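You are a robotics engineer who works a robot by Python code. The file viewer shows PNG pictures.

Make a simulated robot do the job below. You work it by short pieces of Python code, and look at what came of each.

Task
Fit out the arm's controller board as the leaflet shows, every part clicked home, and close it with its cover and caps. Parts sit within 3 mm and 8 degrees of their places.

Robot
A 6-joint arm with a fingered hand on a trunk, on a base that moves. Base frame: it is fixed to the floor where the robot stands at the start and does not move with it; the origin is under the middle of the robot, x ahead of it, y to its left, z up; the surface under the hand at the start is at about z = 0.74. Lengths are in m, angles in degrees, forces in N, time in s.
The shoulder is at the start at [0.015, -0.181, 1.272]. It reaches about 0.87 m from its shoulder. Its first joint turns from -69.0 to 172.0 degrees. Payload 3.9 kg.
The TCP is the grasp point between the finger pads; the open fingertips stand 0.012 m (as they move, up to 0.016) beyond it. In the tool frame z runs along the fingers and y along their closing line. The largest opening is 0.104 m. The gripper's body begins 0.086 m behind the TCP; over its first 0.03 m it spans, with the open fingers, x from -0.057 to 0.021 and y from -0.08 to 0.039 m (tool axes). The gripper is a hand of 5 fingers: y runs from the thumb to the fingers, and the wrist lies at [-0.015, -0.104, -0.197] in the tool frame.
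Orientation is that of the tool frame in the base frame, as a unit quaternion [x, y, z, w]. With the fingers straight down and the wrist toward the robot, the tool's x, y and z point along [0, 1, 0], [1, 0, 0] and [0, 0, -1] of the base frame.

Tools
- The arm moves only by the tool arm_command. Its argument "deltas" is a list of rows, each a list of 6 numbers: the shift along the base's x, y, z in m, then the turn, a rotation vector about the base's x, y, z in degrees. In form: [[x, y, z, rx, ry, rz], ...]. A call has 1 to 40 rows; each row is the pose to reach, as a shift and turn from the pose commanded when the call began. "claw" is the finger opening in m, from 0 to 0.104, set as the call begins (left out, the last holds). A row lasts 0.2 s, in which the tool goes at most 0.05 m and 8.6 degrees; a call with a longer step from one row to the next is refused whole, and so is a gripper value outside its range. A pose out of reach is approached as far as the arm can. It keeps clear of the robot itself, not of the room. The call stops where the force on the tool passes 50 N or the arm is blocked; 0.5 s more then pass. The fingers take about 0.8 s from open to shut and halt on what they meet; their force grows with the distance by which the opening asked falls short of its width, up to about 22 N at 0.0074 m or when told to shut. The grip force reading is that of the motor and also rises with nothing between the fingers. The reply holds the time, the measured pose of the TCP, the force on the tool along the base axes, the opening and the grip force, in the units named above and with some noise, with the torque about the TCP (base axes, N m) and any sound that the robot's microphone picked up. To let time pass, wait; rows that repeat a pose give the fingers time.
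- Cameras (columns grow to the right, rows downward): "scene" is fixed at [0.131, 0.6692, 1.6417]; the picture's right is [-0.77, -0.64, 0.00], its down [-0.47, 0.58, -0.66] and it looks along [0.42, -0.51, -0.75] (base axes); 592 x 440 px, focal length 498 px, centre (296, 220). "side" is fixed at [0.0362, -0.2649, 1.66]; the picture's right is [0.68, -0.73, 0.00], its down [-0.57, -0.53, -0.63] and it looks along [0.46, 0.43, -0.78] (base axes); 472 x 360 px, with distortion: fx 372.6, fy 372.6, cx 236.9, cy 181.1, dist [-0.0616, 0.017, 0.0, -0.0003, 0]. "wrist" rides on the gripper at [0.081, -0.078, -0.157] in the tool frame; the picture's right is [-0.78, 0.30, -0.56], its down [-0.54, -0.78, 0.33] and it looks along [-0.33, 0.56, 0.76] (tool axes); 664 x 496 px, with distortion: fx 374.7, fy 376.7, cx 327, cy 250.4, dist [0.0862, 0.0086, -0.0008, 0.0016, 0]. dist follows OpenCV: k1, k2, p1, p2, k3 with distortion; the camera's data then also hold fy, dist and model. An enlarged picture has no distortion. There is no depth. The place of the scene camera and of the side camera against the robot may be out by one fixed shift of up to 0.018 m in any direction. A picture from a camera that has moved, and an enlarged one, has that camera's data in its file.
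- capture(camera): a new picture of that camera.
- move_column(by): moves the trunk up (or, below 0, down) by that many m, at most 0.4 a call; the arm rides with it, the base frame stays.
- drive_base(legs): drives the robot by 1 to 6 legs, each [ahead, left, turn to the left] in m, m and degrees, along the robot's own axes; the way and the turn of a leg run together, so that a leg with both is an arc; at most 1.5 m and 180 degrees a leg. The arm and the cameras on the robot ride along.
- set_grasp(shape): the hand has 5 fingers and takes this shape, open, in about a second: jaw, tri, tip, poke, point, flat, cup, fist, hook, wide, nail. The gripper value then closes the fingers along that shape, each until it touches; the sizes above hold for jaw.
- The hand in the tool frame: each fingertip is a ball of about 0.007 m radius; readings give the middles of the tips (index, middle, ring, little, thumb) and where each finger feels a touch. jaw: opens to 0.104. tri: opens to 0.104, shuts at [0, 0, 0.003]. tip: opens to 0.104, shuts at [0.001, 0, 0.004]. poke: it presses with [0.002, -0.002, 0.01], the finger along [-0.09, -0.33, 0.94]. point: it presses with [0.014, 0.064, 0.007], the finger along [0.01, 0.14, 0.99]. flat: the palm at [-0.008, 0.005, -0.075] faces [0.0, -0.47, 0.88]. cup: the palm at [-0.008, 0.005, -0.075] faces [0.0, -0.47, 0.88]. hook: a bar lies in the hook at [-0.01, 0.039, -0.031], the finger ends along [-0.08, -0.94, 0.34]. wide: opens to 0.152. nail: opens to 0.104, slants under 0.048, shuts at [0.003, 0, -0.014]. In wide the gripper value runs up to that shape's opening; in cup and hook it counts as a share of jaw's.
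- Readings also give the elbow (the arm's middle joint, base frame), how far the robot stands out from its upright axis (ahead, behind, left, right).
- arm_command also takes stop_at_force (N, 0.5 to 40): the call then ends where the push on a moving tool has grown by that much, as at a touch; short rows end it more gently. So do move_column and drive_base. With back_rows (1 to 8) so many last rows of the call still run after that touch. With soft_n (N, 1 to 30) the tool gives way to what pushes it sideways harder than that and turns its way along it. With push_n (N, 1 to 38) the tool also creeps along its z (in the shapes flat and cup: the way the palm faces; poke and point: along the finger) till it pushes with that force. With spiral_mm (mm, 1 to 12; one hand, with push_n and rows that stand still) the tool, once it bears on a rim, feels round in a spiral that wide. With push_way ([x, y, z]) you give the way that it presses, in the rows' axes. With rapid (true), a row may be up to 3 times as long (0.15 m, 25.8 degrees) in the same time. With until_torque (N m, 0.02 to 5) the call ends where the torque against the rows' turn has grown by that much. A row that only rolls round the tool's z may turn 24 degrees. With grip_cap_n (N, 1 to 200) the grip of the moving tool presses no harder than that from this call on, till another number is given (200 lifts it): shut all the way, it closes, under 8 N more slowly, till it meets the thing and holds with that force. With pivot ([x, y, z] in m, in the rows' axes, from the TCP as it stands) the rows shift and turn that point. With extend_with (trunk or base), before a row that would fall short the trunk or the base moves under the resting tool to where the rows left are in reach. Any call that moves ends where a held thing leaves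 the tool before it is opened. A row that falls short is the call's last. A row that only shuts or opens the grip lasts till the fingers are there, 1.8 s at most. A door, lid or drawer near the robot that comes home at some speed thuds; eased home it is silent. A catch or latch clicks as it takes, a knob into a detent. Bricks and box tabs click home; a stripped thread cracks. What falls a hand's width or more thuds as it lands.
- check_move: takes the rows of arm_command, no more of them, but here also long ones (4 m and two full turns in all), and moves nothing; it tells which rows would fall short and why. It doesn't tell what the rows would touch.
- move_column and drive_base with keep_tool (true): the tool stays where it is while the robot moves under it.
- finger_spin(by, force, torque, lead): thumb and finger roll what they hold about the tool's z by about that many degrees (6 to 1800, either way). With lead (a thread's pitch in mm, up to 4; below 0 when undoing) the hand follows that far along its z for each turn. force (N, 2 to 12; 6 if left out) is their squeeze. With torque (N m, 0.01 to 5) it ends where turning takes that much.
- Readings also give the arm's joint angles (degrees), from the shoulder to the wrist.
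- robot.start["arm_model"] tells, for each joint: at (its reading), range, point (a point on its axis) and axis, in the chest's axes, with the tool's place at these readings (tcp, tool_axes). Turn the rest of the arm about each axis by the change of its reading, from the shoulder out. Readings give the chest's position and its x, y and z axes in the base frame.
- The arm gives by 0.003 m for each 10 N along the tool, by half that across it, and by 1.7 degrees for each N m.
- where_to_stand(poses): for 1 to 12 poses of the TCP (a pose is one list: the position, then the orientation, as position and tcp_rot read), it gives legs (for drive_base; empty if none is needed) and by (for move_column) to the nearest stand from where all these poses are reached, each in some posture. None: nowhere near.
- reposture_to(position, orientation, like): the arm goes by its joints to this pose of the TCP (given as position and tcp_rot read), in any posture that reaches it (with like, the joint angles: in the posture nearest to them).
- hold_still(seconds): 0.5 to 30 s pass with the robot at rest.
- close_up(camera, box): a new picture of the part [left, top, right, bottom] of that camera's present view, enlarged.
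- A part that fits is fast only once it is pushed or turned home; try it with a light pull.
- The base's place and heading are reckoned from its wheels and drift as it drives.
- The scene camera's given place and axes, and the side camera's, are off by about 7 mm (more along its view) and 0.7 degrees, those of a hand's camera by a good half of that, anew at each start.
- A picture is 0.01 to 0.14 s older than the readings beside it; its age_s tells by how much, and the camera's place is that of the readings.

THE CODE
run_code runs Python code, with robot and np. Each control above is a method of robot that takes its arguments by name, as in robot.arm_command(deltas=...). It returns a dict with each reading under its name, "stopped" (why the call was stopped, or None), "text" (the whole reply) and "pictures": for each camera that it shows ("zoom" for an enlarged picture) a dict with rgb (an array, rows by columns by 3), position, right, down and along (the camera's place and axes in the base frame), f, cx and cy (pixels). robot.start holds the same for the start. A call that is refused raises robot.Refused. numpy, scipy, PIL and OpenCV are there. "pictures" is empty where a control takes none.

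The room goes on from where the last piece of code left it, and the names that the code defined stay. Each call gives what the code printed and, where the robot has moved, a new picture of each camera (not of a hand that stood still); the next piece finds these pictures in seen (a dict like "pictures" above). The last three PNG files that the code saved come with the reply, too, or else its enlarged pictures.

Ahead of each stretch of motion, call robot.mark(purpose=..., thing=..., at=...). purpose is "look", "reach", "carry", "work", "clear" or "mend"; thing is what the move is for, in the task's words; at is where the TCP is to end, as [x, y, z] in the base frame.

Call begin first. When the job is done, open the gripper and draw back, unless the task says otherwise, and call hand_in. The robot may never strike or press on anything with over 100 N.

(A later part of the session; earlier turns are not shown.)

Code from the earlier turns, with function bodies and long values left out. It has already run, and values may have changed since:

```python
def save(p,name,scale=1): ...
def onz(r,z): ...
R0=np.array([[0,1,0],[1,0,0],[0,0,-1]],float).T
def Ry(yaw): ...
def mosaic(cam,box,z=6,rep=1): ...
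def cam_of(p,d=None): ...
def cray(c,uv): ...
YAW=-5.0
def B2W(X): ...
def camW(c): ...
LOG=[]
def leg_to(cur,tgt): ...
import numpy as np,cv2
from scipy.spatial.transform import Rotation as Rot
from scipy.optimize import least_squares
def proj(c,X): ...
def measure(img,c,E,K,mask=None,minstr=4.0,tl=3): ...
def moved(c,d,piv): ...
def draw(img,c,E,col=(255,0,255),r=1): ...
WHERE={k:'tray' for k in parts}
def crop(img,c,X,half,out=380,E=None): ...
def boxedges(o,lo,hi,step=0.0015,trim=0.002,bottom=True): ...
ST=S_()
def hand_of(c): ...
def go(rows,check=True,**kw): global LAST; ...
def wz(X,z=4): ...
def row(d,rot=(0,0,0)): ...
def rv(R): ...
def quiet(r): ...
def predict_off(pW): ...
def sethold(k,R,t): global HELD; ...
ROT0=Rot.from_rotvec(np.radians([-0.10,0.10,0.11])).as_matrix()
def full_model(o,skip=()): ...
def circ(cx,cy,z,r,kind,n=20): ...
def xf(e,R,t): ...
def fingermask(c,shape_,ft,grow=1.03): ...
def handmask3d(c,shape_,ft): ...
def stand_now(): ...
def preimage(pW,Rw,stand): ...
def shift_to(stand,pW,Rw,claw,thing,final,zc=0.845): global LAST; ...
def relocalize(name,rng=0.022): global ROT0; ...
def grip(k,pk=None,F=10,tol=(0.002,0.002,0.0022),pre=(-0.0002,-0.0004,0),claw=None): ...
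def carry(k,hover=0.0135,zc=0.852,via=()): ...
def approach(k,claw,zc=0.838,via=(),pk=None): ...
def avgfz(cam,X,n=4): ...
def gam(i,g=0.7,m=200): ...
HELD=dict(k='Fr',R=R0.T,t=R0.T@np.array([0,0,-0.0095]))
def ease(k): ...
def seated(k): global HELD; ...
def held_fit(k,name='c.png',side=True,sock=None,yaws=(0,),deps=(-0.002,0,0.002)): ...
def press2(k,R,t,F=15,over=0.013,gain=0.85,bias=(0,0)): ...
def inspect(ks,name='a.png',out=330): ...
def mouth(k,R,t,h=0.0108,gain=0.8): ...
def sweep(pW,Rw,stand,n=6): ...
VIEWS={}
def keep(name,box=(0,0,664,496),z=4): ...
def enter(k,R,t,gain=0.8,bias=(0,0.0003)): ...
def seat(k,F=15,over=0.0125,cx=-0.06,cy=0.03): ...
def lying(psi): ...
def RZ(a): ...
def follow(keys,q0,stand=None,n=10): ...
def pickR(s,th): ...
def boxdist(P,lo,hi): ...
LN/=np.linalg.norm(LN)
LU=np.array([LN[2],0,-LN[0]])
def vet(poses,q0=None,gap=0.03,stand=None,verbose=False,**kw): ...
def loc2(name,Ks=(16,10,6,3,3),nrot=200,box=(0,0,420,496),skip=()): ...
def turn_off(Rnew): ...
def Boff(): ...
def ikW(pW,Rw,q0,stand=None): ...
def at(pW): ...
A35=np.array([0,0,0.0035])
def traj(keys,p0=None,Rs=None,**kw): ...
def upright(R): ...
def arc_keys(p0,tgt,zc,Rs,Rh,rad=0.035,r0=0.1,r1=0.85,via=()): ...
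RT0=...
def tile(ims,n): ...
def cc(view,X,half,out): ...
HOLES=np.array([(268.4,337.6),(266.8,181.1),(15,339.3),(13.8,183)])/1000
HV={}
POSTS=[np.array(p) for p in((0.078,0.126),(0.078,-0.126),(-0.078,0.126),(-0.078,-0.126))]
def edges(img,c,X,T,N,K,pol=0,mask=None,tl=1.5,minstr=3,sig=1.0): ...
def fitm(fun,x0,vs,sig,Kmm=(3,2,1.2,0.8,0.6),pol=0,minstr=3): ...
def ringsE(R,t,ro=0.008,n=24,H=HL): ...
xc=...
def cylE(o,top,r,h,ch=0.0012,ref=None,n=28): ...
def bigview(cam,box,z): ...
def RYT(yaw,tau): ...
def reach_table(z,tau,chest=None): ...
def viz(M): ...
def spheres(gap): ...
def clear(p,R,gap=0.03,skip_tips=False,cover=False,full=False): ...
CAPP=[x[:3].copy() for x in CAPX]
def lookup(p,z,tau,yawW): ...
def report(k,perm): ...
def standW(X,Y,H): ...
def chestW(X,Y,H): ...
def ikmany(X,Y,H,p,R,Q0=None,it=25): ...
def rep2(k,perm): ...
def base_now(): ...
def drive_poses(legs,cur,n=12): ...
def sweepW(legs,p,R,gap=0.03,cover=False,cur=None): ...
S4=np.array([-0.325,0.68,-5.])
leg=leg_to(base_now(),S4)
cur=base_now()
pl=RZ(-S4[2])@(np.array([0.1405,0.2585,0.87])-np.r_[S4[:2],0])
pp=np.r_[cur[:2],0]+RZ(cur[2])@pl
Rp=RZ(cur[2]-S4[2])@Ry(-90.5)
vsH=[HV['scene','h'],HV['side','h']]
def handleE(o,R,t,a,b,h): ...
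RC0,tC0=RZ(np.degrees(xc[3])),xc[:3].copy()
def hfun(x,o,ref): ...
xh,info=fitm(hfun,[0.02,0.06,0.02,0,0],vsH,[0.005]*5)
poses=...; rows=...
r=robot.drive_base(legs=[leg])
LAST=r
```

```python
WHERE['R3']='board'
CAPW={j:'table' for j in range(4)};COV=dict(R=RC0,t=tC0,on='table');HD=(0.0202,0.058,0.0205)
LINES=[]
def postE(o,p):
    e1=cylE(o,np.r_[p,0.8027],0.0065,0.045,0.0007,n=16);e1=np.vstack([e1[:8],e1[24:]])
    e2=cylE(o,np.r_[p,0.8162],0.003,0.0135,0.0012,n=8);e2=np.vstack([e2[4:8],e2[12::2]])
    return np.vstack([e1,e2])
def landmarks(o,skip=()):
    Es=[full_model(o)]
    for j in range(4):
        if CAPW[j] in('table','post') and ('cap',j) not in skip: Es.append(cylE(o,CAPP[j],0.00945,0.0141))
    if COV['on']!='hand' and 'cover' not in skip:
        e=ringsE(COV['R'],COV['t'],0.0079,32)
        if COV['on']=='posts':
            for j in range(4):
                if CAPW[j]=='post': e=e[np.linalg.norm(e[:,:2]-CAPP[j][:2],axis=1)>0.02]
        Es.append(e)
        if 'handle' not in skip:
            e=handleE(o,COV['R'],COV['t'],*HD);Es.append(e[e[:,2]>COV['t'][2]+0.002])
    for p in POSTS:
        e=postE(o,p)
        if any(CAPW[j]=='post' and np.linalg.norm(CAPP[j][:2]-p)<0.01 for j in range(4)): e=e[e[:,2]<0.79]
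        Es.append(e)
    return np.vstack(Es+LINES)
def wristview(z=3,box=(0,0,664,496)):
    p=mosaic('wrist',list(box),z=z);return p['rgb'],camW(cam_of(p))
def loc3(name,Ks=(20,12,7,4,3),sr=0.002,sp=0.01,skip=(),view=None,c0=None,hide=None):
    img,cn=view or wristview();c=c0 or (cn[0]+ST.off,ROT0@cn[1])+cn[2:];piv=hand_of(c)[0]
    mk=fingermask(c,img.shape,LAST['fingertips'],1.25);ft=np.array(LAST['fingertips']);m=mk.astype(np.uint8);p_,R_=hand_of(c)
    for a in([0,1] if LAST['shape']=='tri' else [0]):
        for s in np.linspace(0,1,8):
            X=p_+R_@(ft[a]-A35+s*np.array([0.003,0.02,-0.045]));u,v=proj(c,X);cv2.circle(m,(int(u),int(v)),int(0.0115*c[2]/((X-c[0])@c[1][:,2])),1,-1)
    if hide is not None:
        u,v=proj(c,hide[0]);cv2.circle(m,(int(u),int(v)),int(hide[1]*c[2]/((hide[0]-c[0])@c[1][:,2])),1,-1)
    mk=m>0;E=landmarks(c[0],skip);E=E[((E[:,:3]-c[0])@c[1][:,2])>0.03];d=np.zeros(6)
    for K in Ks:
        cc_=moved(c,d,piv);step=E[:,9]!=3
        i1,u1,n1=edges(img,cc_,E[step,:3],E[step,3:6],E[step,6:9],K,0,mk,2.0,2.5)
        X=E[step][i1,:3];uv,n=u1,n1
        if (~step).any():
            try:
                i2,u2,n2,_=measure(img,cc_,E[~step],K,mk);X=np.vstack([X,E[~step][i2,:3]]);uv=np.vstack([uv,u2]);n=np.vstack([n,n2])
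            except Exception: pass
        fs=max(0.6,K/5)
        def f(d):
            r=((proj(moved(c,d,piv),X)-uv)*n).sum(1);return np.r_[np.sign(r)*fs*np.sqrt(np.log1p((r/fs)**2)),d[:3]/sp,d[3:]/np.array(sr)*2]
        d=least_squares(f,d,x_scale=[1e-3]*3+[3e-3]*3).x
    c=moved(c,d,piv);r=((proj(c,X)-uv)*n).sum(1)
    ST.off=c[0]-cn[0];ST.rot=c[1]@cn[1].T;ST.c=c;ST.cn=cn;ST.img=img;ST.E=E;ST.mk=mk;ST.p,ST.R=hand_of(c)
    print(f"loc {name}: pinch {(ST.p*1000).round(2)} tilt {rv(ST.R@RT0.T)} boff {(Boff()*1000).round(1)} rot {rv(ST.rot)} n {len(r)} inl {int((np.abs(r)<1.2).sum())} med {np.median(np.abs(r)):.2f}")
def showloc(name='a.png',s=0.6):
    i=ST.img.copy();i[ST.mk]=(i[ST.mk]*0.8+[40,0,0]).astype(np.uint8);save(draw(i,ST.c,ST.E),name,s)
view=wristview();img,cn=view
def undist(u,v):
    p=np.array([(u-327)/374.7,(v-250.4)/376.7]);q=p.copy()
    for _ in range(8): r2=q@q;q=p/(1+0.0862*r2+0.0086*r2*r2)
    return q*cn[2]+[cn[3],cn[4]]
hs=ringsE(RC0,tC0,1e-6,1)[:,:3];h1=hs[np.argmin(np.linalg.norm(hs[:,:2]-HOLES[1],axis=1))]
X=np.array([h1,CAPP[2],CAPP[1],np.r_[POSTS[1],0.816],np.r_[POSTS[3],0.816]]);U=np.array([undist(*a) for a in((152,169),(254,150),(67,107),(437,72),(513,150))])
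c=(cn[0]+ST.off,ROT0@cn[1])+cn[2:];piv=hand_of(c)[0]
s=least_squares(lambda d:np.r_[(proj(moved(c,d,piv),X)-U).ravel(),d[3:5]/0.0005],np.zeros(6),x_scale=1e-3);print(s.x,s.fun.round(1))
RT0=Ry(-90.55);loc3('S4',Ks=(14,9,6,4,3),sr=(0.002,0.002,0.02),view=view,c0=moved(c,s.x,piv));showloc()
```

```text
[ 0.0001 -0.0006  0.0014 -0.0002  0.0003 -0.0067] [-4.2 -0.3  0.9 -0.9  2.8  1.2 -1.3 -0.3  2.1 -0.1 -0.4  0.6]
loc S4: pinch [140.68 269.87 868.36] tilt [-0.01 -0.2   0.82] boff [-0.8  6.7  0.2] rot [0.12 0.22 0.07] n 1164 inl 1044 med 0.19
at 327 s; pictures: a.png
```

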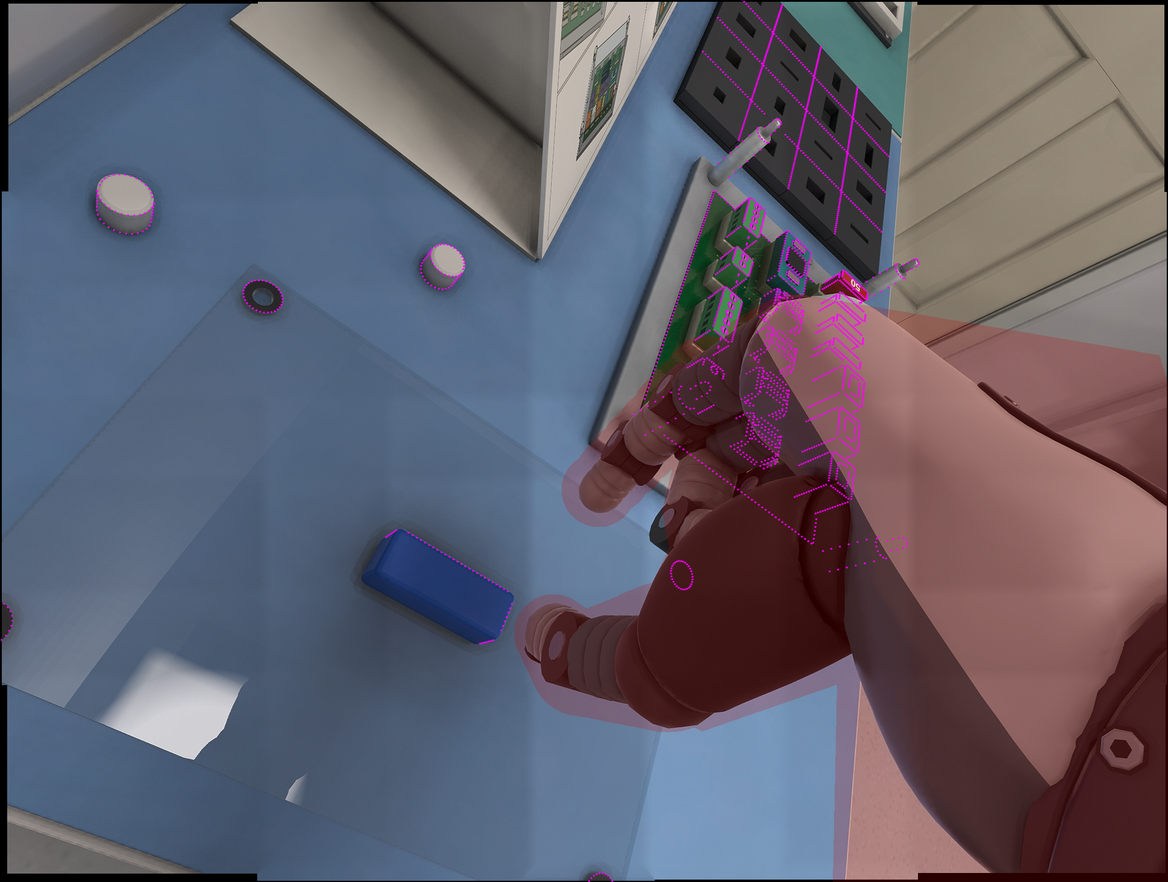

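```python
ROT0=ST.rot.copy();ST.dyaw=-0.3-(0.07-0.11);VIEWS['S4']=(ST.img,ST.c)
print(base_now())
for uv in((231,21),(537,260),(10,123),(190,3),(5,802),(175,878)):
    print((onz(cray(ST.c,np.array(uv)/0.6),0.7425)*1000).round(1))
q=vet([(np.array([0.1405,0.2585,z]),RT0) for z in(0.84,0.8,0.757,0.845)]+[(np.array([0.1405*(1-u),0.2585*(1-u),0.845]),Ry(-90.5*(1-u))) for u in np.linspace(0.05,1,20)]+[(np.array([0,0,0.815]),R0)],verbose=True)
robot.mark(purpose='reach',thing='cover',at=at([0.1405,0.2585,0.757]))
r=robot.set_grasp(shape='tri');LAST=r;quiet(r);print(r['fingertips'])
```

```text
[-0.3348  0.677  -4.14  ]
[357.7  53.9 742.5]
[167.1  53.5 742.5]
[374.8 174.8 742.5]
[374.   61.6 742.5]
[231.1 374.8 742.5]
[176.2 378.8 742.5]
25 rows; margin 14 max dq 16 end q [  5.  61.   0.  60.  86. -49. -42.] least clearance (7, 'table', 0)
[17, 19, 14, 16, 18, 20, 22, 24, 26, 29, 31, 32, 32, 32, 32, 32, 31, 31, 30, 28, 26, 25, 22, 18, 15] [(90, 'table', 0), (50, 'table', 0), (7, 'table', 0), (95, 'table', 0), (95, 'table', 0), (88, 'posts', 0), (75, 'posts', 0), (62, 'posts', 0), (51, 'posts', 0), (40, 'posts', 0), (30, 'posts', 0), (24, 'posts', 0), (21, 'posts', 0), (21, 'posts', 0), (25, 'posts', 0), (32, 'posts', 0), (42, 'posts', 0), (44, 'parts', 0), (44, 'parts', 0), (44, 'parts', 0), (44, 'parts', 0), (44, 'parts', 0), (44, 'parts', 0), (44, 'parts', 0), (14, 'parts', 0)]
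t 327.4 F [0.2, 0.2, -0.7] gap 0.0915 grip 0.1 q [27.4, 4.8, 0.0, 77.9, -32.9, -97.8, 77.1]
[[0.0083, 0.0576, 0.003], [-0.0095, 0.054, 0.0036], [-0.0246, -0.0065, -0.0553], [-0.0364, -0.0081, -0.0615], [0.0001, -0.058, 0.0016]]
at 328 s; pictures: scene, wrist, side
```

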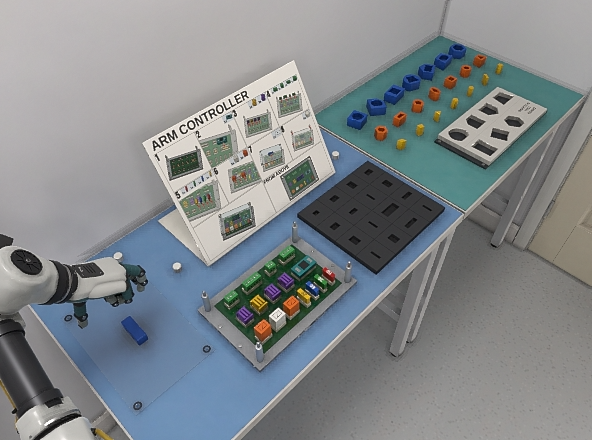

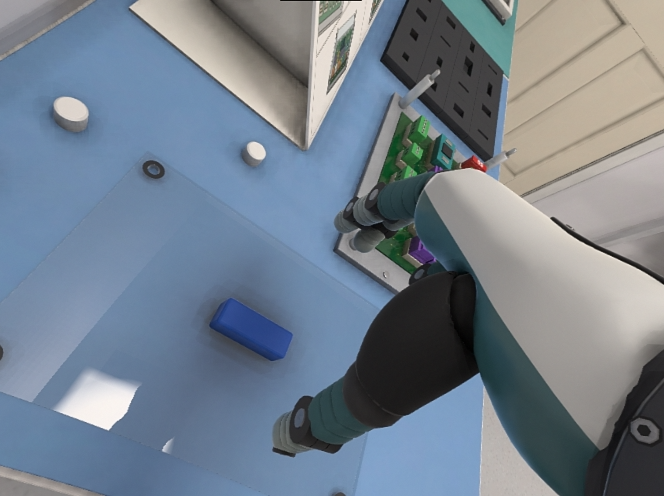

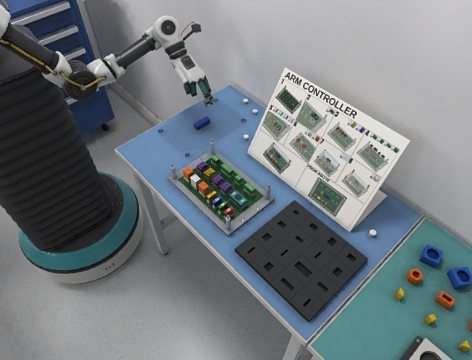

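```python
Pg=np.r_[tC0[:2],0.7578]
rows,poses=traj([(0.6,Pg+[0,0,0.04],RT0),(1,Pg,RT0)],vmax=0.022,acc=0.006)
r=go(rows+rows[-1:]*2,claw=0.038)
loc3('at handle',Ks=(14,9,6,4,3));e=ST.p-Pg;print('err',(e*1000).round(1),LAST['fingertips']);showloc()
```

```text
t 330.3 F [-0.16, 0.06, -0.02] gap 0.0388 grip 0.1 q [26.4, 5.2, 0.0, 58.4, -32.5, -81.1, 88.8]
loc at handle: pinch [141.75 259.59 757.9 ] tilt [ 0.17  0.1  -0.19] boff [-1.3  5.8  0.7] rot [-0.02  0.19 -0.02] n 1205 inl 1042 med 0.36
err [1.2 1.1 0.1] [[0.009, 0.0263, 0.0034], [-0.0093, 0.0259, 0.0031], [-0.0249, -0.0067, -0.0559], [-0.0374, -0.0078, -0.0617], [0.0, -0.0264, 0.0024]]
at 330 s; pictures: scene, wrist, side, a.png
```

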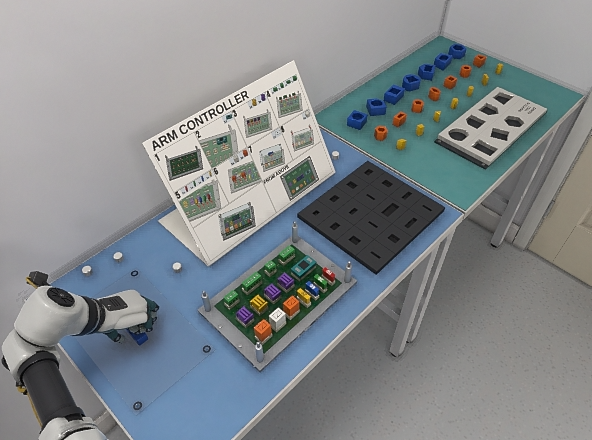

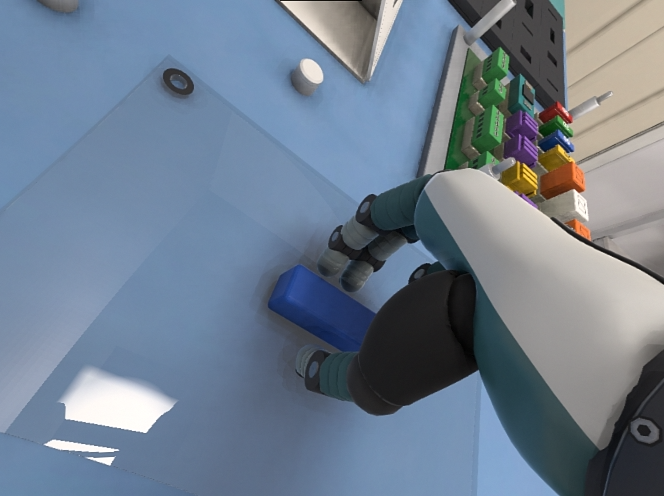

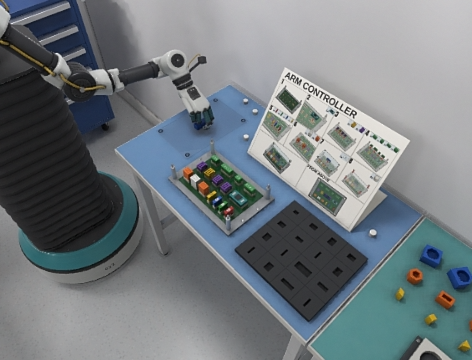

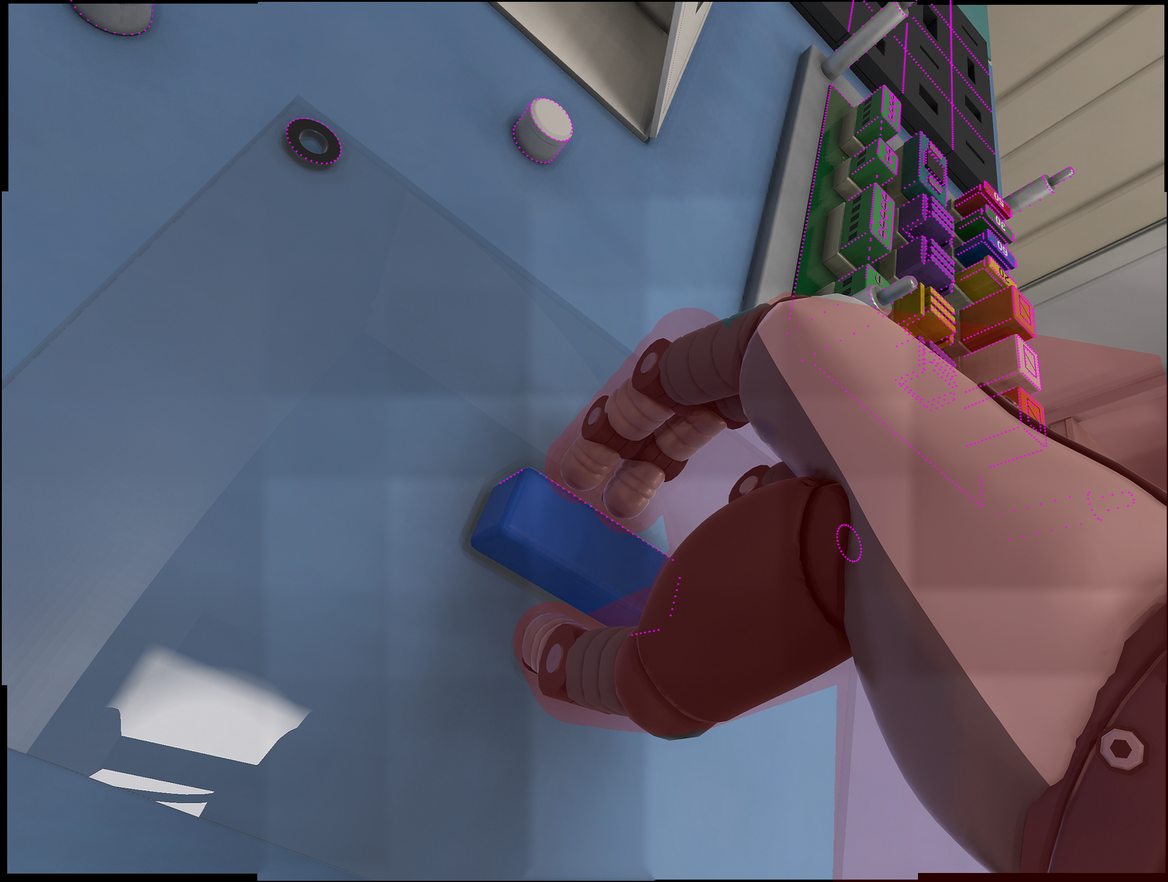

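```python
r=go([row([0,0,0])]*2,claw=0.008,grip_cap_n=16)
def cover_fit(R,t,Kmm=(4,2.5,1.5,0.9,0.6),name='b.png',wrist=True,sp=0.004,sr=0.03,rep=2):
    H=ringsE(R,t,1e-6,1)[:,:3];vs=[];tags=[]
    for cam in('scene','side'):
        for j in range(4):
            i,c=avgfz(cam,H[j],rep);vs.append((i,c,handmask3d(c,i.shape,LAST['fingertips'])));tags.append(j)
    if wrist:
        for j in range(4):
            Y=(H[j]-ST.c[0])@ST.c[1]
            if Y[2]>0.03 and abs(Y[0]/Y[2])<0.8 and abs(Y[1]/Y[2])<0.6:
                i,c=wz(H[j],5);m=fingermask(c,i.shape,LAST['fingertips'],1.2)
                if m.mean()<0.5: vs.append((i,c,m));tags.append(j)
    ps=lambda x:(Rot.from_rotvec(x[3:]).as_matrix()@R,t+x[:3])
    x,info=fitm(lambda x,o,ref:ringsE(*ps(x),0.0079,28),np.zeros(6),vs,[sp]*3+[sr]*3,Kmm=Kmm,pol=1)
    R,t=ps(x);H=ringsE(R,t,1e-6,1)[:,:3]
    pins=np.vstack([circ(*p,0.8162,0.0017,1,10) for p in POSTS]);ims=[]
    for v,j in zip(vs,tags):
        o,c2=crop(gam(v[0],0.85,220),v[1],H[j]-[0,0,0.003],0.017,300,ringsE(R,t,0.0079,28));ims.append(draw(o,c2,pins,(0,255,255)))
    save(tile(ims,4),name);print('cover',(t*1000).round(2),rv(R),'moved',(x[:3]*1000).round(2),np.degrees(x[3:]).round(2),info)
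    return R,t
COV['on']='hand'
loc3('cover held',Ks=(10,6,4,3))
R,t=cover_fit(RC0,tC0);sethold('cover',R,t);print(HELD['t'],rv(HELD['R']@R0.T),LAST['fingertips'])
```

```text
t 332.6 F [0.31, -0.3, 0.05] gap 0.0191 grip 16.1 q [26.2, 5.1, 0.0, 58.8, -32.6, -81.3, 88.8] touch [(0, [0.008, 0.0117, 0.0043]), (1, [-0.0088, 0.0113, 0.0045]), (4, [-0.0003, -0.0112, 0.0016])]
loc cover held: pinch [140.98 260.17 757.68] tilt [ 0.16  0.13 -0.15] boff [1.2 6.9 0. ] rot [ 0.07  0.29 -0.  ] n 1183 inl 1035 med 0.34
cover [139.52 260.16 745.42] [ -0.15   0.17 -91.  ] moved [-1.    1.69  0.21] [ 0.01  0.2  -0.45] [(24, 24), (0, 0), (26, 26), (27, 27), (47, 47), (46, 46), (47, 47), (50, 50), (27, 27)]
[-0.0014  0.0001  0.0123] [-0.15 -0.07  0.3 ] [[0.0078, 0.0157, 0.0042], [-0.009, 0.0155, 0.0037], [-0.0246, -0.0049, -0.0651], [-0.0363, -0.0061, -0.0692], [-0.0001, -0.0153, 0.0017]]
at 333 s; pictures: scene, wrist, side, b.png
```

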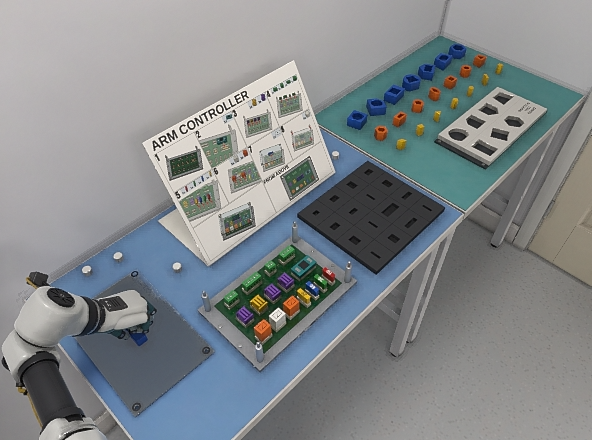

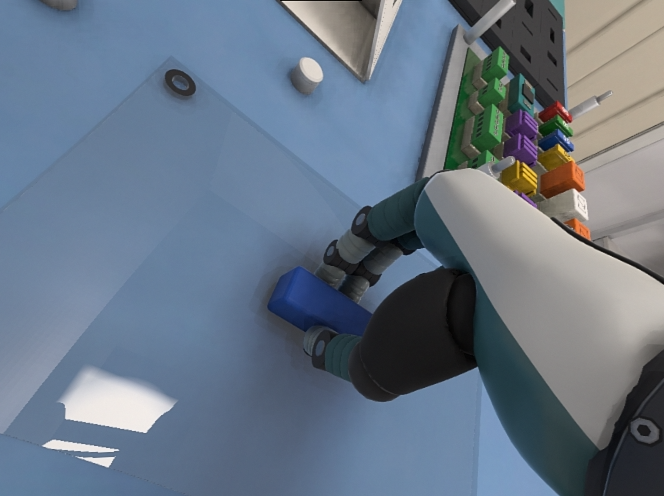

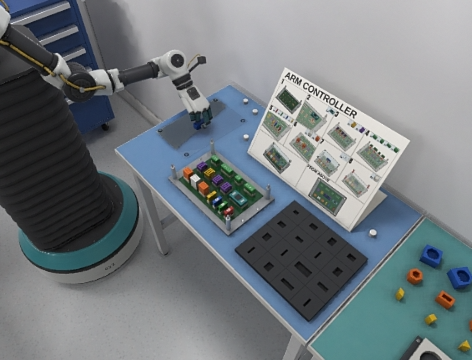

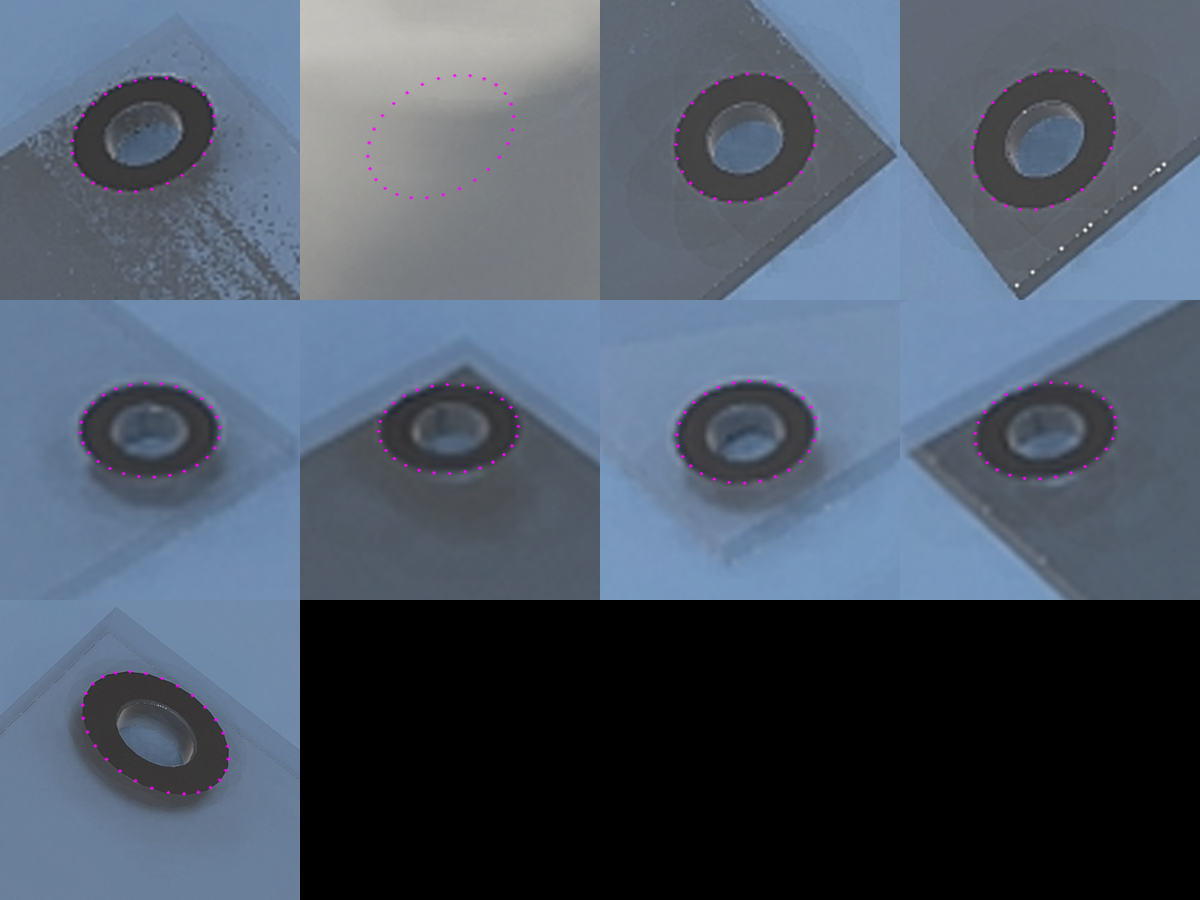

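```python
Rh=HELD['R'].T;tgt=np.array([0,0,0.8062+0.034])-Rh@HELD['t'];p0=ST.p
keys=arc_keys(p0,tgt,0.862,ST.R,Rh,rad=0.035,r0=0.22,r1=0.98)
rows,poses=traj(keys,vmax=0.025,acc=0.005,wmax=4.8)
vet(poses,gap=0.02,skip_tips=True)
cs=[]
gxy=np.array([(a,b,-0.0035) for a in np.linspace(-0.09,0.09,19) for b in np.linspace(-0.138,0.138,29)])
for p,R_ in poses:
    P=(p+R_@HELD['t'])+gxy@(R_@HELD['R']).T;Q=P-[0.167,0,0.742]
    cs.append((round(1000*min(boxdist(P,(a-0.006,b-0.006,0.74),(a+0.006,b+0.006,0.8162)).min() for a,b in POSTS)),round(1000*boxdist(np.c_[Q@LN,Q[:,1],Q@LU],(-0.006,-0.365,0),(0,0.055,0.306)).min())))
print(cs)
robot.mark(purpose='carry',thing='cover',at=at(np.array([0,0,0.8062])-Rh@HELD['t']))
if min(c[0] for c in cs)>18 and min(c[1] for c in cs)>40:
    r=go(rows+rows[-1:]*3)
    if not r['stopped']:
        predict_off(tgt);turn_off(Rh);RT0=R0
        loc3('cover over',Ks=(24,14,9,6,4,3));showloc()
        R,t=cover_fit(ST.R@HELD['R'],ST.p+ST.R@HELD['t'],Kmm=(6,4,2.5,1.5,0.9,0.6))
```

```text
28 rows; margin 15 max dq 14 end q [ -3.  68.   0.  68.  92. -46. -36.] least clearance (47, 'table', 10)
[(39, 114), (39, 114), (39, 114), (39, 114), (39, 114), (38, 111), (32, 103), (30, 93), (30, 86), (30, 81), (30, 77), (30, 73), (30, 71), (30, 69), (30, 68), (30, 68), (30, 69), (30, 70), (30, 72), (30, 76), (30, 80), (30, 85), (30, 92), (30, 100), (30, 108), (28, 114), (23, 114), (20, 113)]
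t 334.4 F [0.3, 1.2, 0.3] gap 0.0079 grip 15.8 q [26.7, 6.2, 0.0, 73.2, -31.3, -93.5, 80.1] STOP stopped in row 8: the held thing left the tool; the commanded pose is
at 334 s; pictures: scene, wrist, side
```

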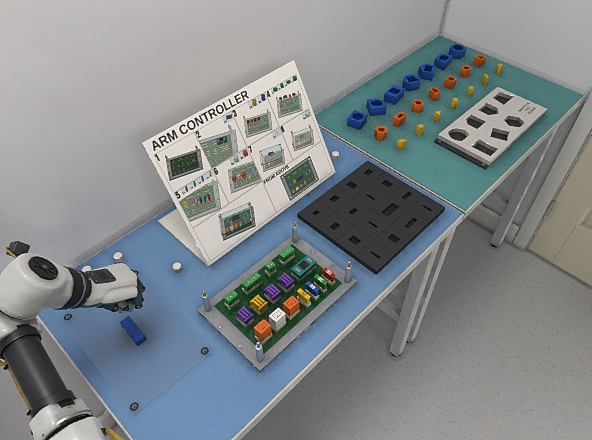

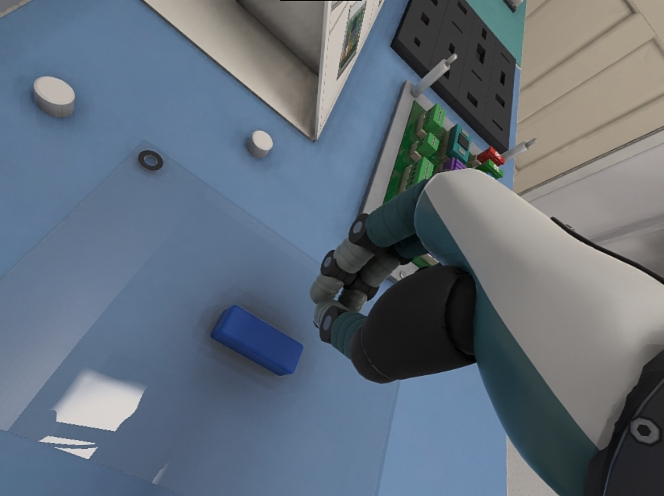

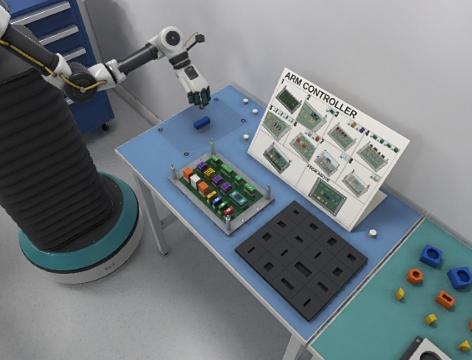

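```python
print(LAST['text'])
for r in LOG:
    if 165<r['t']<182:
        ft=np.array(r['fingertips'])*1000;print(r['t'],r['position'],r['force'],'gap',r['finger_gap'],'F',r['gripper_force'],ft[0],ft[4],r.get('stopped'))
COV['on']='hand';loc3('cover dropped',Ks=(16,10,6,4,3))
R,t=cover_fit(RC0,tC0+[0,0.003,0],Kmm=(6,4,2.5,1.5,0.9,0.6),sp=0.008)
COV.update(R=R,t=t,on='table')
for j in range(3):
    vs=[avgfz(cam,CAPP[j]-[0,0,0.006],2) for cam in('scene','side')]
    x,info=fitm(lambda x,o,ref:cylE(o,x[:3],0.00945,0.0141,ref=ref[:3]),CAPP[j],vs,[0.003]*3,minstr=1.5);print(j,((x-CAPP[j])*1000).round(2),info)
```

```text
t: 334.4
position: [0.6866, 0.4958, 0.8427]
tcp_rot: [0.999, -0.047, 0.002, 0.0]
force: [0.3, 1.2, 0.3]
wrist_torque: [0.0, 0.01, 0.01]
finger_gap: 0.0079
gripper_force: 15.8
shape: tri
fingertips: [[0.0074, 0.0077, 0.0017], [-0.0089, 0.0051, 0.0012], [-0.0246, -0.0075, -0.059], [-0.0376, -0.008, -0.0647], [0.0007, -0.0019, 0.0005]]
joint angles: [26.7, 6.2, 0.0, 73.2, -31.3, -93.5, 80.1]
elbow: [0.3986, 0.7111, 0.9918]
joints allow a turn about the tool's z of: [70.0, -180.0]
trunk travel left (down, up): [-0.375, 0.083]
robot x, y, heading: [0.2491, 0.9561, -9.1]
stands out: [0.532, 0.321, 0.284, 0.434]
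chest position: [0.2276, 0.9583, 1.2697]
chest axes: [[0.9865, -0.1625, -0.0209], [0.1626, 0.9867, 0.0022], [0.0203, -0.0056, 0.9998]]
stopped in row 8: the held thing left the tool; the commanded pose is now the measured one
165.1 [0.4723, -0.0278, 0.7963] [0.2, 0.2, -0.6] gap 0.0267 F 0.1 [-0.3 20.6  4.6] [  0.  -20.7   2.6] None
166.6 [0.4735, -0.0261, 0.7694] [-0.3, 0.4, 0.0] gap 0.0379 F 0.0 [ 0.5 25.5  4.1] [  0.5 -27.    2.7] None
168.4 [0.4734, -0.0261, 0.7693] [1.3, -0.4, -0.8] gap 0.0245 F 8.8 [ 0.4 18.3  4. ] [  0.1 -19.6   2.6] None
171.3 [0.4596, 0.165, 0.7896] [-0.3, -0.8, -0.1] gap 0.0244 F 9.0 [ 0.4 18.3  4. ] [  0.1 -19.6   2.6] None
174.7 [0.4603, 0.1636, 0.776] [1.1, 0.3, -2.7] gap 0.0226 F 8.8 [-0.2 15.7  4.2] [ -0.1 -16.4   2.4] None
176.2 [0.4601, 0.1625, 0.784] [-0.2, -0.1, -0.1] gap 0.0344 F 0.0 [-0.3 25.5  4.3] [  0.  -25.5   3. ] None
177.4 [0.4583, 0.1635, 0.7828] [1.2, -0.1, 0.3] gap 0.0236 F 15.2 [-0.1 17.5  3.8] [ -0.3 -19.    2.3] None
179.9 [0.4609, 0.1641, 0.7726] [1.1, -0.6, 12.9] gap 0.0248 F 14.9 [-0.2 17.5  3.2] [  0.2 -19.4   1.9] None
180.8 [0.4586, 0.1641, 0.7737] [1.6, -2.5, 2.7] gap 0.0248 F 14.8 [-0.2 17.5  3.2] [  0.2 -19.4   1.9] None
loc cover dropped: pinch [141.63 257.73 838.73] tilt [0.04 0.03 0.27] boff [0.7 7.5 0.4] rot [0.06 0.14 0.17] n 1109 inl 978 med 0.25
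cover [141.9  260.84 745.26] [ -0.15   0.06 -91.88] moved [ 1.38 -0.62  0.04] [-0.06  0.14 -1.33] [(9, 9), (25, 25), (26, 26), (24, 24), (53, 53), (52, 52), (52, 52), (53, 53), (28, 28)]
0 [ 0.    0.01 -0.  ] [(25, 22), (43, 43)]
1 [-0.07 -0.01  0.  ] [(46, 41), (39, 39)]
2 [-0.11  0.03  0.08] [(46, 40), (43, 43)]
at 334 s; pictures: b.png
```

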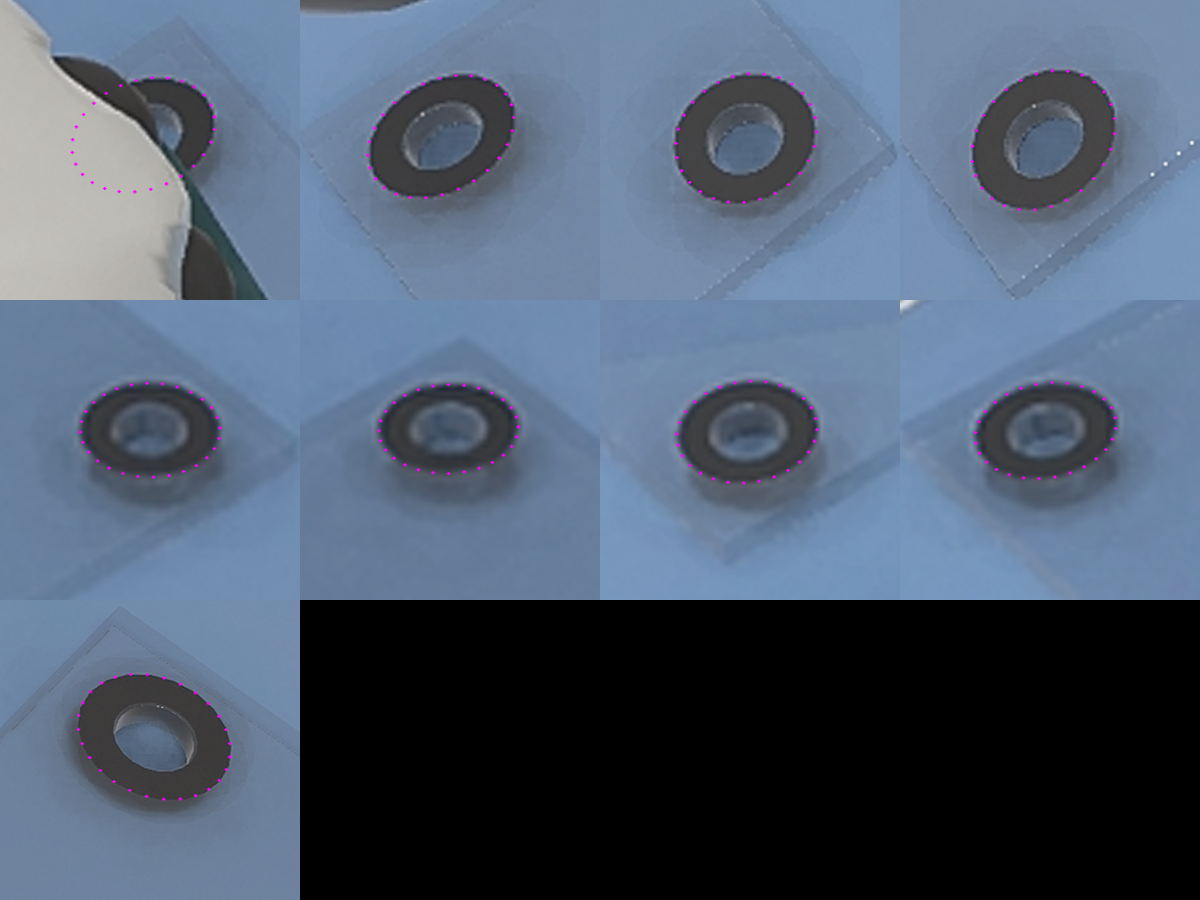

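```python
RC1,tC1=COV['R'].copy(),COV['t'].copy();RT0=Ry(rv(RC1)[2]);Pg=np.r_[tC1[:2]+[-0.0006,-0.0006],0.7562]
rows,poses=traj([(0.55,Pg+[0,0,0.035],RT0),(1,Pg,RT0)],vmax=0.018,acc=0.005)
robot.mark(purpose='mend',thing='cover',at=at(Pg))
r=go([row([0,0,0])]+rows+rows[-1:]*2,claw=0.038)
loc3('at handle',Ks=(14,9,6,4,3));e=ST.p-np.r_[tC1[:2],0.7562];print('err',(e*1000).round(1),LAST['fingertips'])
if np.abs(e).max()<0.0018 and abs(r['force'][2])<2:
    r=go([row([0,0,0])]*3,claw=0.0,grip_cap_n=22)
    COV['on']='hand';loc3('cover held',Ks=(10,6,4,3))
    R,t=cover_fit(RC1,tC1);sethold('cover',R,t);print(HELD['t'],rv(HELD['R']@R0.T),LAST['fingertips'])
    X=t+[0,0,0.012];v=[wz(X,4),avgfz('scene',X,2),avgfz('side',X,3)];save(np.hstack([crop(gam(i,0.75,200),c,X,0.045,500)[0] for i,c in v]),'a.png')
```

```text
t 337.3 F [0.71, 0.15, -0.05] gap 0.0376 grip 0.1 q [26.6, 5.0, 0.0, 57.6, -32.8, -81.5, 90.2]
loc at handle: pinch [140.68 260.34 755.98] tilt [ 0.08  0.09 -0.12] boff [-0.   6.8 -0.2] rot [0.05 0.22 0.01] n 1203 inl 1046 med 0.37
err [-1.2 -0.5 -0.2] [[0.0089, 0.0259, 0.004], [-0.0092, 0.0263, 0.0047], [-0.0247, -0.0067, -0.0548], [-0.0364, -0.0086, -0.0622], [0.0002, -0.0277, 0.0034]]
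t 339.5 F [0.15, -0.33, 0.01] gap 0.0158 grip 22.1 q [26.6, 5.0, 0.0, 57.6, -32.9, -81.4, 90.2] touch [(0, [0.0088, 0.0105, 0.0037]), (1, [-0.0098, 0.0103, 0.0038]), (4, [0.0006, -0.0118, 0.0023])]
loc cover held: pinch [140.86 260.5  755.7 ] tilt [ 0.08  0.1  -0.08] boff [ 0.2  7.  -0.2] rot [0.06 0.23 0.02] n 1130 inl 1003 med 0.34
cover [142.02 261.12 745.1 ] [ -0.12   0.1  -91.83] moved [ 0.12  0.27 -0.16] [0.05 0.   0.05] [(24, 24), (0, 0), (22, 22), (26, 26), (52, 52), (55, 55), (49, 49), (55, 55), (27, 27)]
[ 0.0012 -0.0006  0.0106] [-0.09 -0.04 -0.13] [[0.0098, 0.015, 0.0039], [-0.0097, 0.015, 0.0041], [-0.0247, -0.0058, -0.0637], [-0.0358, -0.0072, -0.0697], [0.0, -0.0163, 0.0031]]
at 339 s; pictures: scene, wrist, side, b.png, a.png
```

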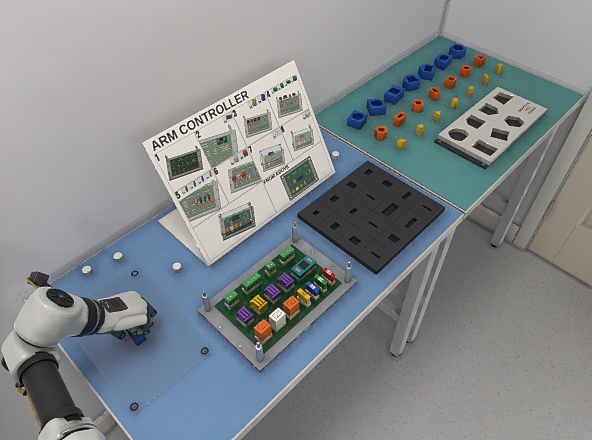

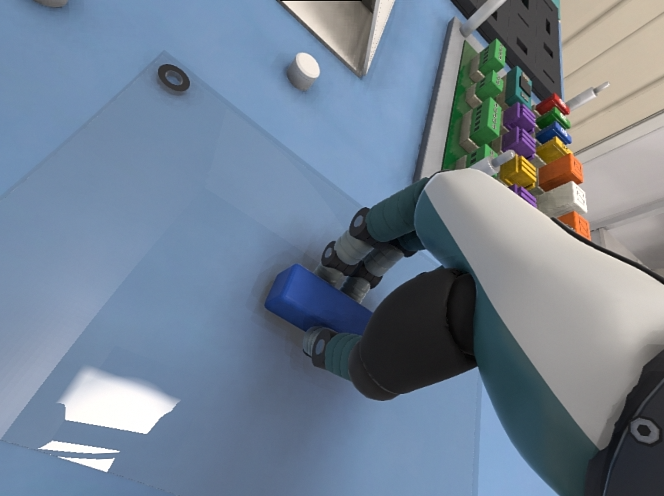

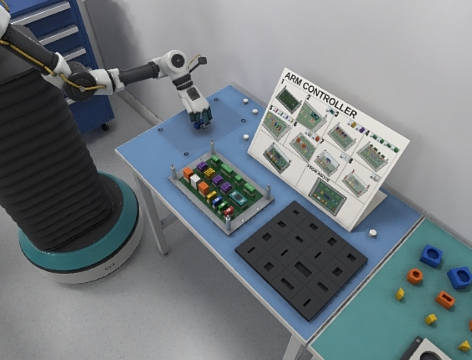

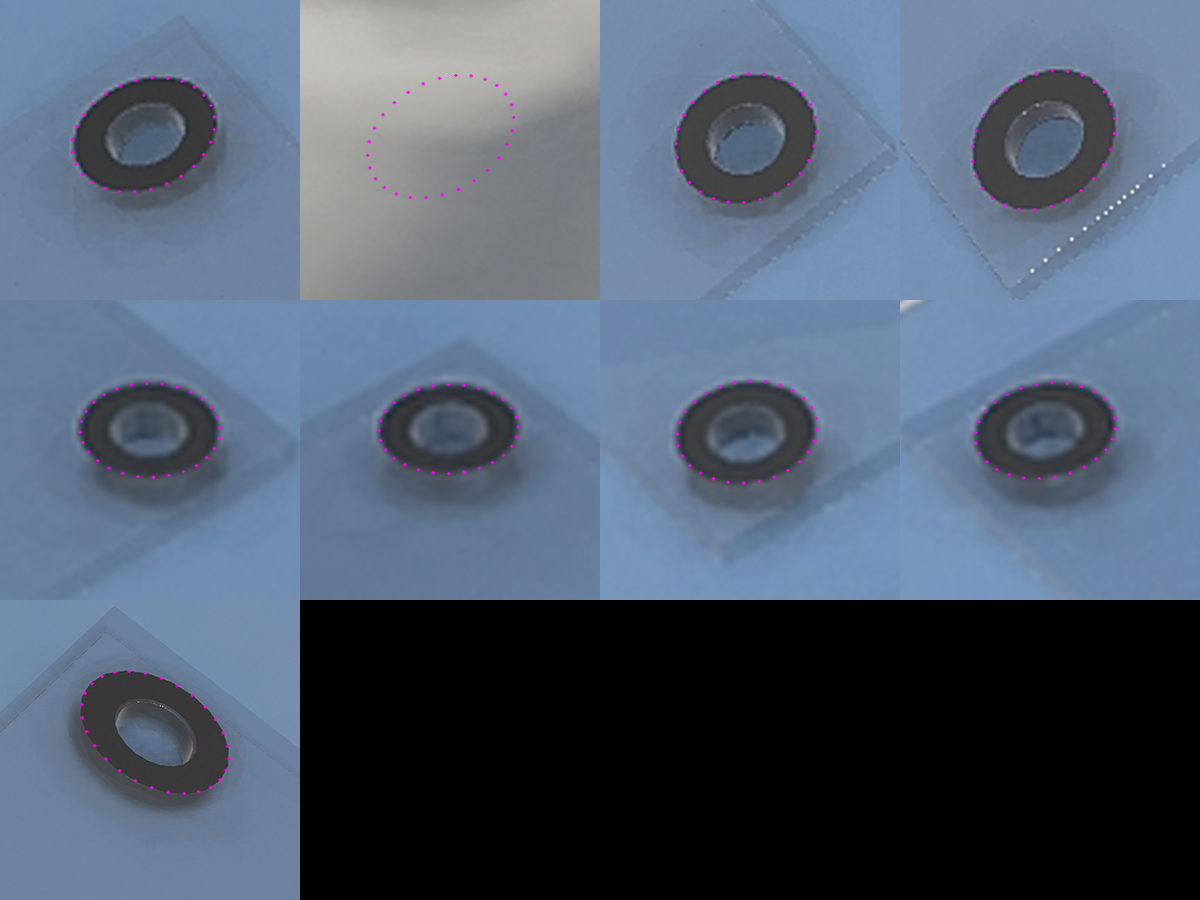

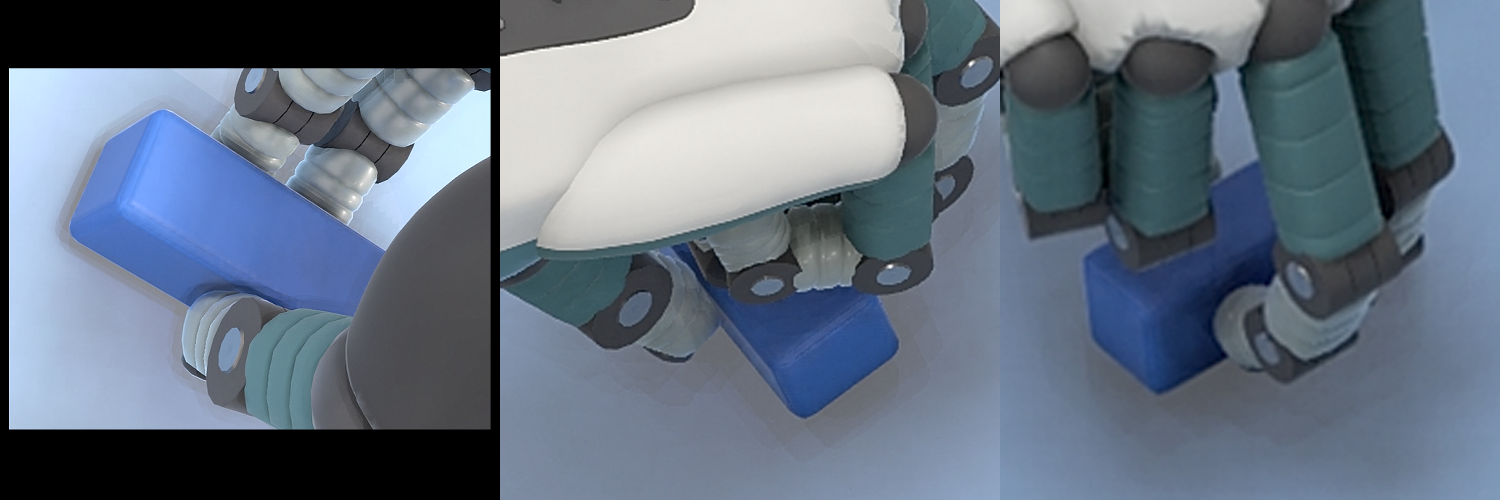

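```python
robot.mark(purpose='carry',thing='cover',at=at([0,0,0.8168]))
r=go([row([0,0,z]) for z in(0.001,0.003,0.006,0.010,0.0135,0.015,0.015,0.015)])
loc3('cover lifted',Ks=(10,6,4,3))
R,t=cover_fit(ST.R@HELD['R'],ST.p+ST.R@HELD['t'],Kmm=(6,4,2.5,1.5,0.9,0.6));print(LAST['text'])
```

```text
t 341.2 F [-0.18, 0.02, -2.53] gap 0.0157 grip 22.0 q [26.3, 5.1, 0.0, 61.1, -32.6, -84.1, 88.5] touch [(0, [0.0088, 0.0093, 0.0035]), (1, [-0.0092, 0.0097, 0.0039]), (4, [-0.0002, -0.0118, 0.003])]
loc cover lifted: pinch [140.39 260.29 770.77] tilt [ 0.09  0.13 -0.13] boff [1.3 6.2 1.7] rot [0.08 0.26 0.14] n 1195 inl 1015 med 0.40
cover [141.38 261.55 760.49] [ -0.16   0.24 -92.01] moved [-0.16  0.63  0.32] [ 0.05  0.08 -0.12] [(28, 28), (0, 0), (23, 23), (27, 27), (52, 52), (56, 56), (54, 54), (56, 56), (27, 27)]
t: 341.2
position: [0.6857, 0.4994, 0.7745]
tcp_rot: [0.998, -0.061, 0.001, 0.0]
force: [-0.2, 0.1, -2.9]
mean force: [-0.18, 0.02, -2.53]
wrist_torque: [0.02, 0.01, 0.01]
finger_gap: 0.0157
gripper_force: 22.0
shape: tri
fingertips: [[0.0098, 0.015, 0.0039], [-0.0097, 0.015, 0.0041], [-0.0244, -0.0041, -0.0662], [-0.0367, -0.0058, -0.0693], [0.0, -0.0163, 0.0031]]
touch: [[0.0088, 0.0093, 0.0035], [-0.0092, 0.0097, 0.0039], -, -, [-0.0002, -0.0118, 0.003]]
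joint angles: [26.3, 5.1, 0.0, 61.1, -32.6, -84.1, 88.5]
elbow: [0.3941, 0.7188, 0.9846]
joints allow a turn about the tool's z of: [40.0, -160.0]
trunk travel left (down, up): [-0.375, 0.083]
robot x, y, heading: [0.2491, 0.9562, -9.1]
stands out: [0.53, 0.321, 0.284, 0.436]
chest position: [0.2274, 0.9579, 1.2697]
chest axes: [[0.9865, -0.1625, -0.0208], [0.1626, 0.9867, 0.0026], [0.0201, -0.0059, 0.9998]]
at 341 s; pictures: scene, wrist, side, b.png
```

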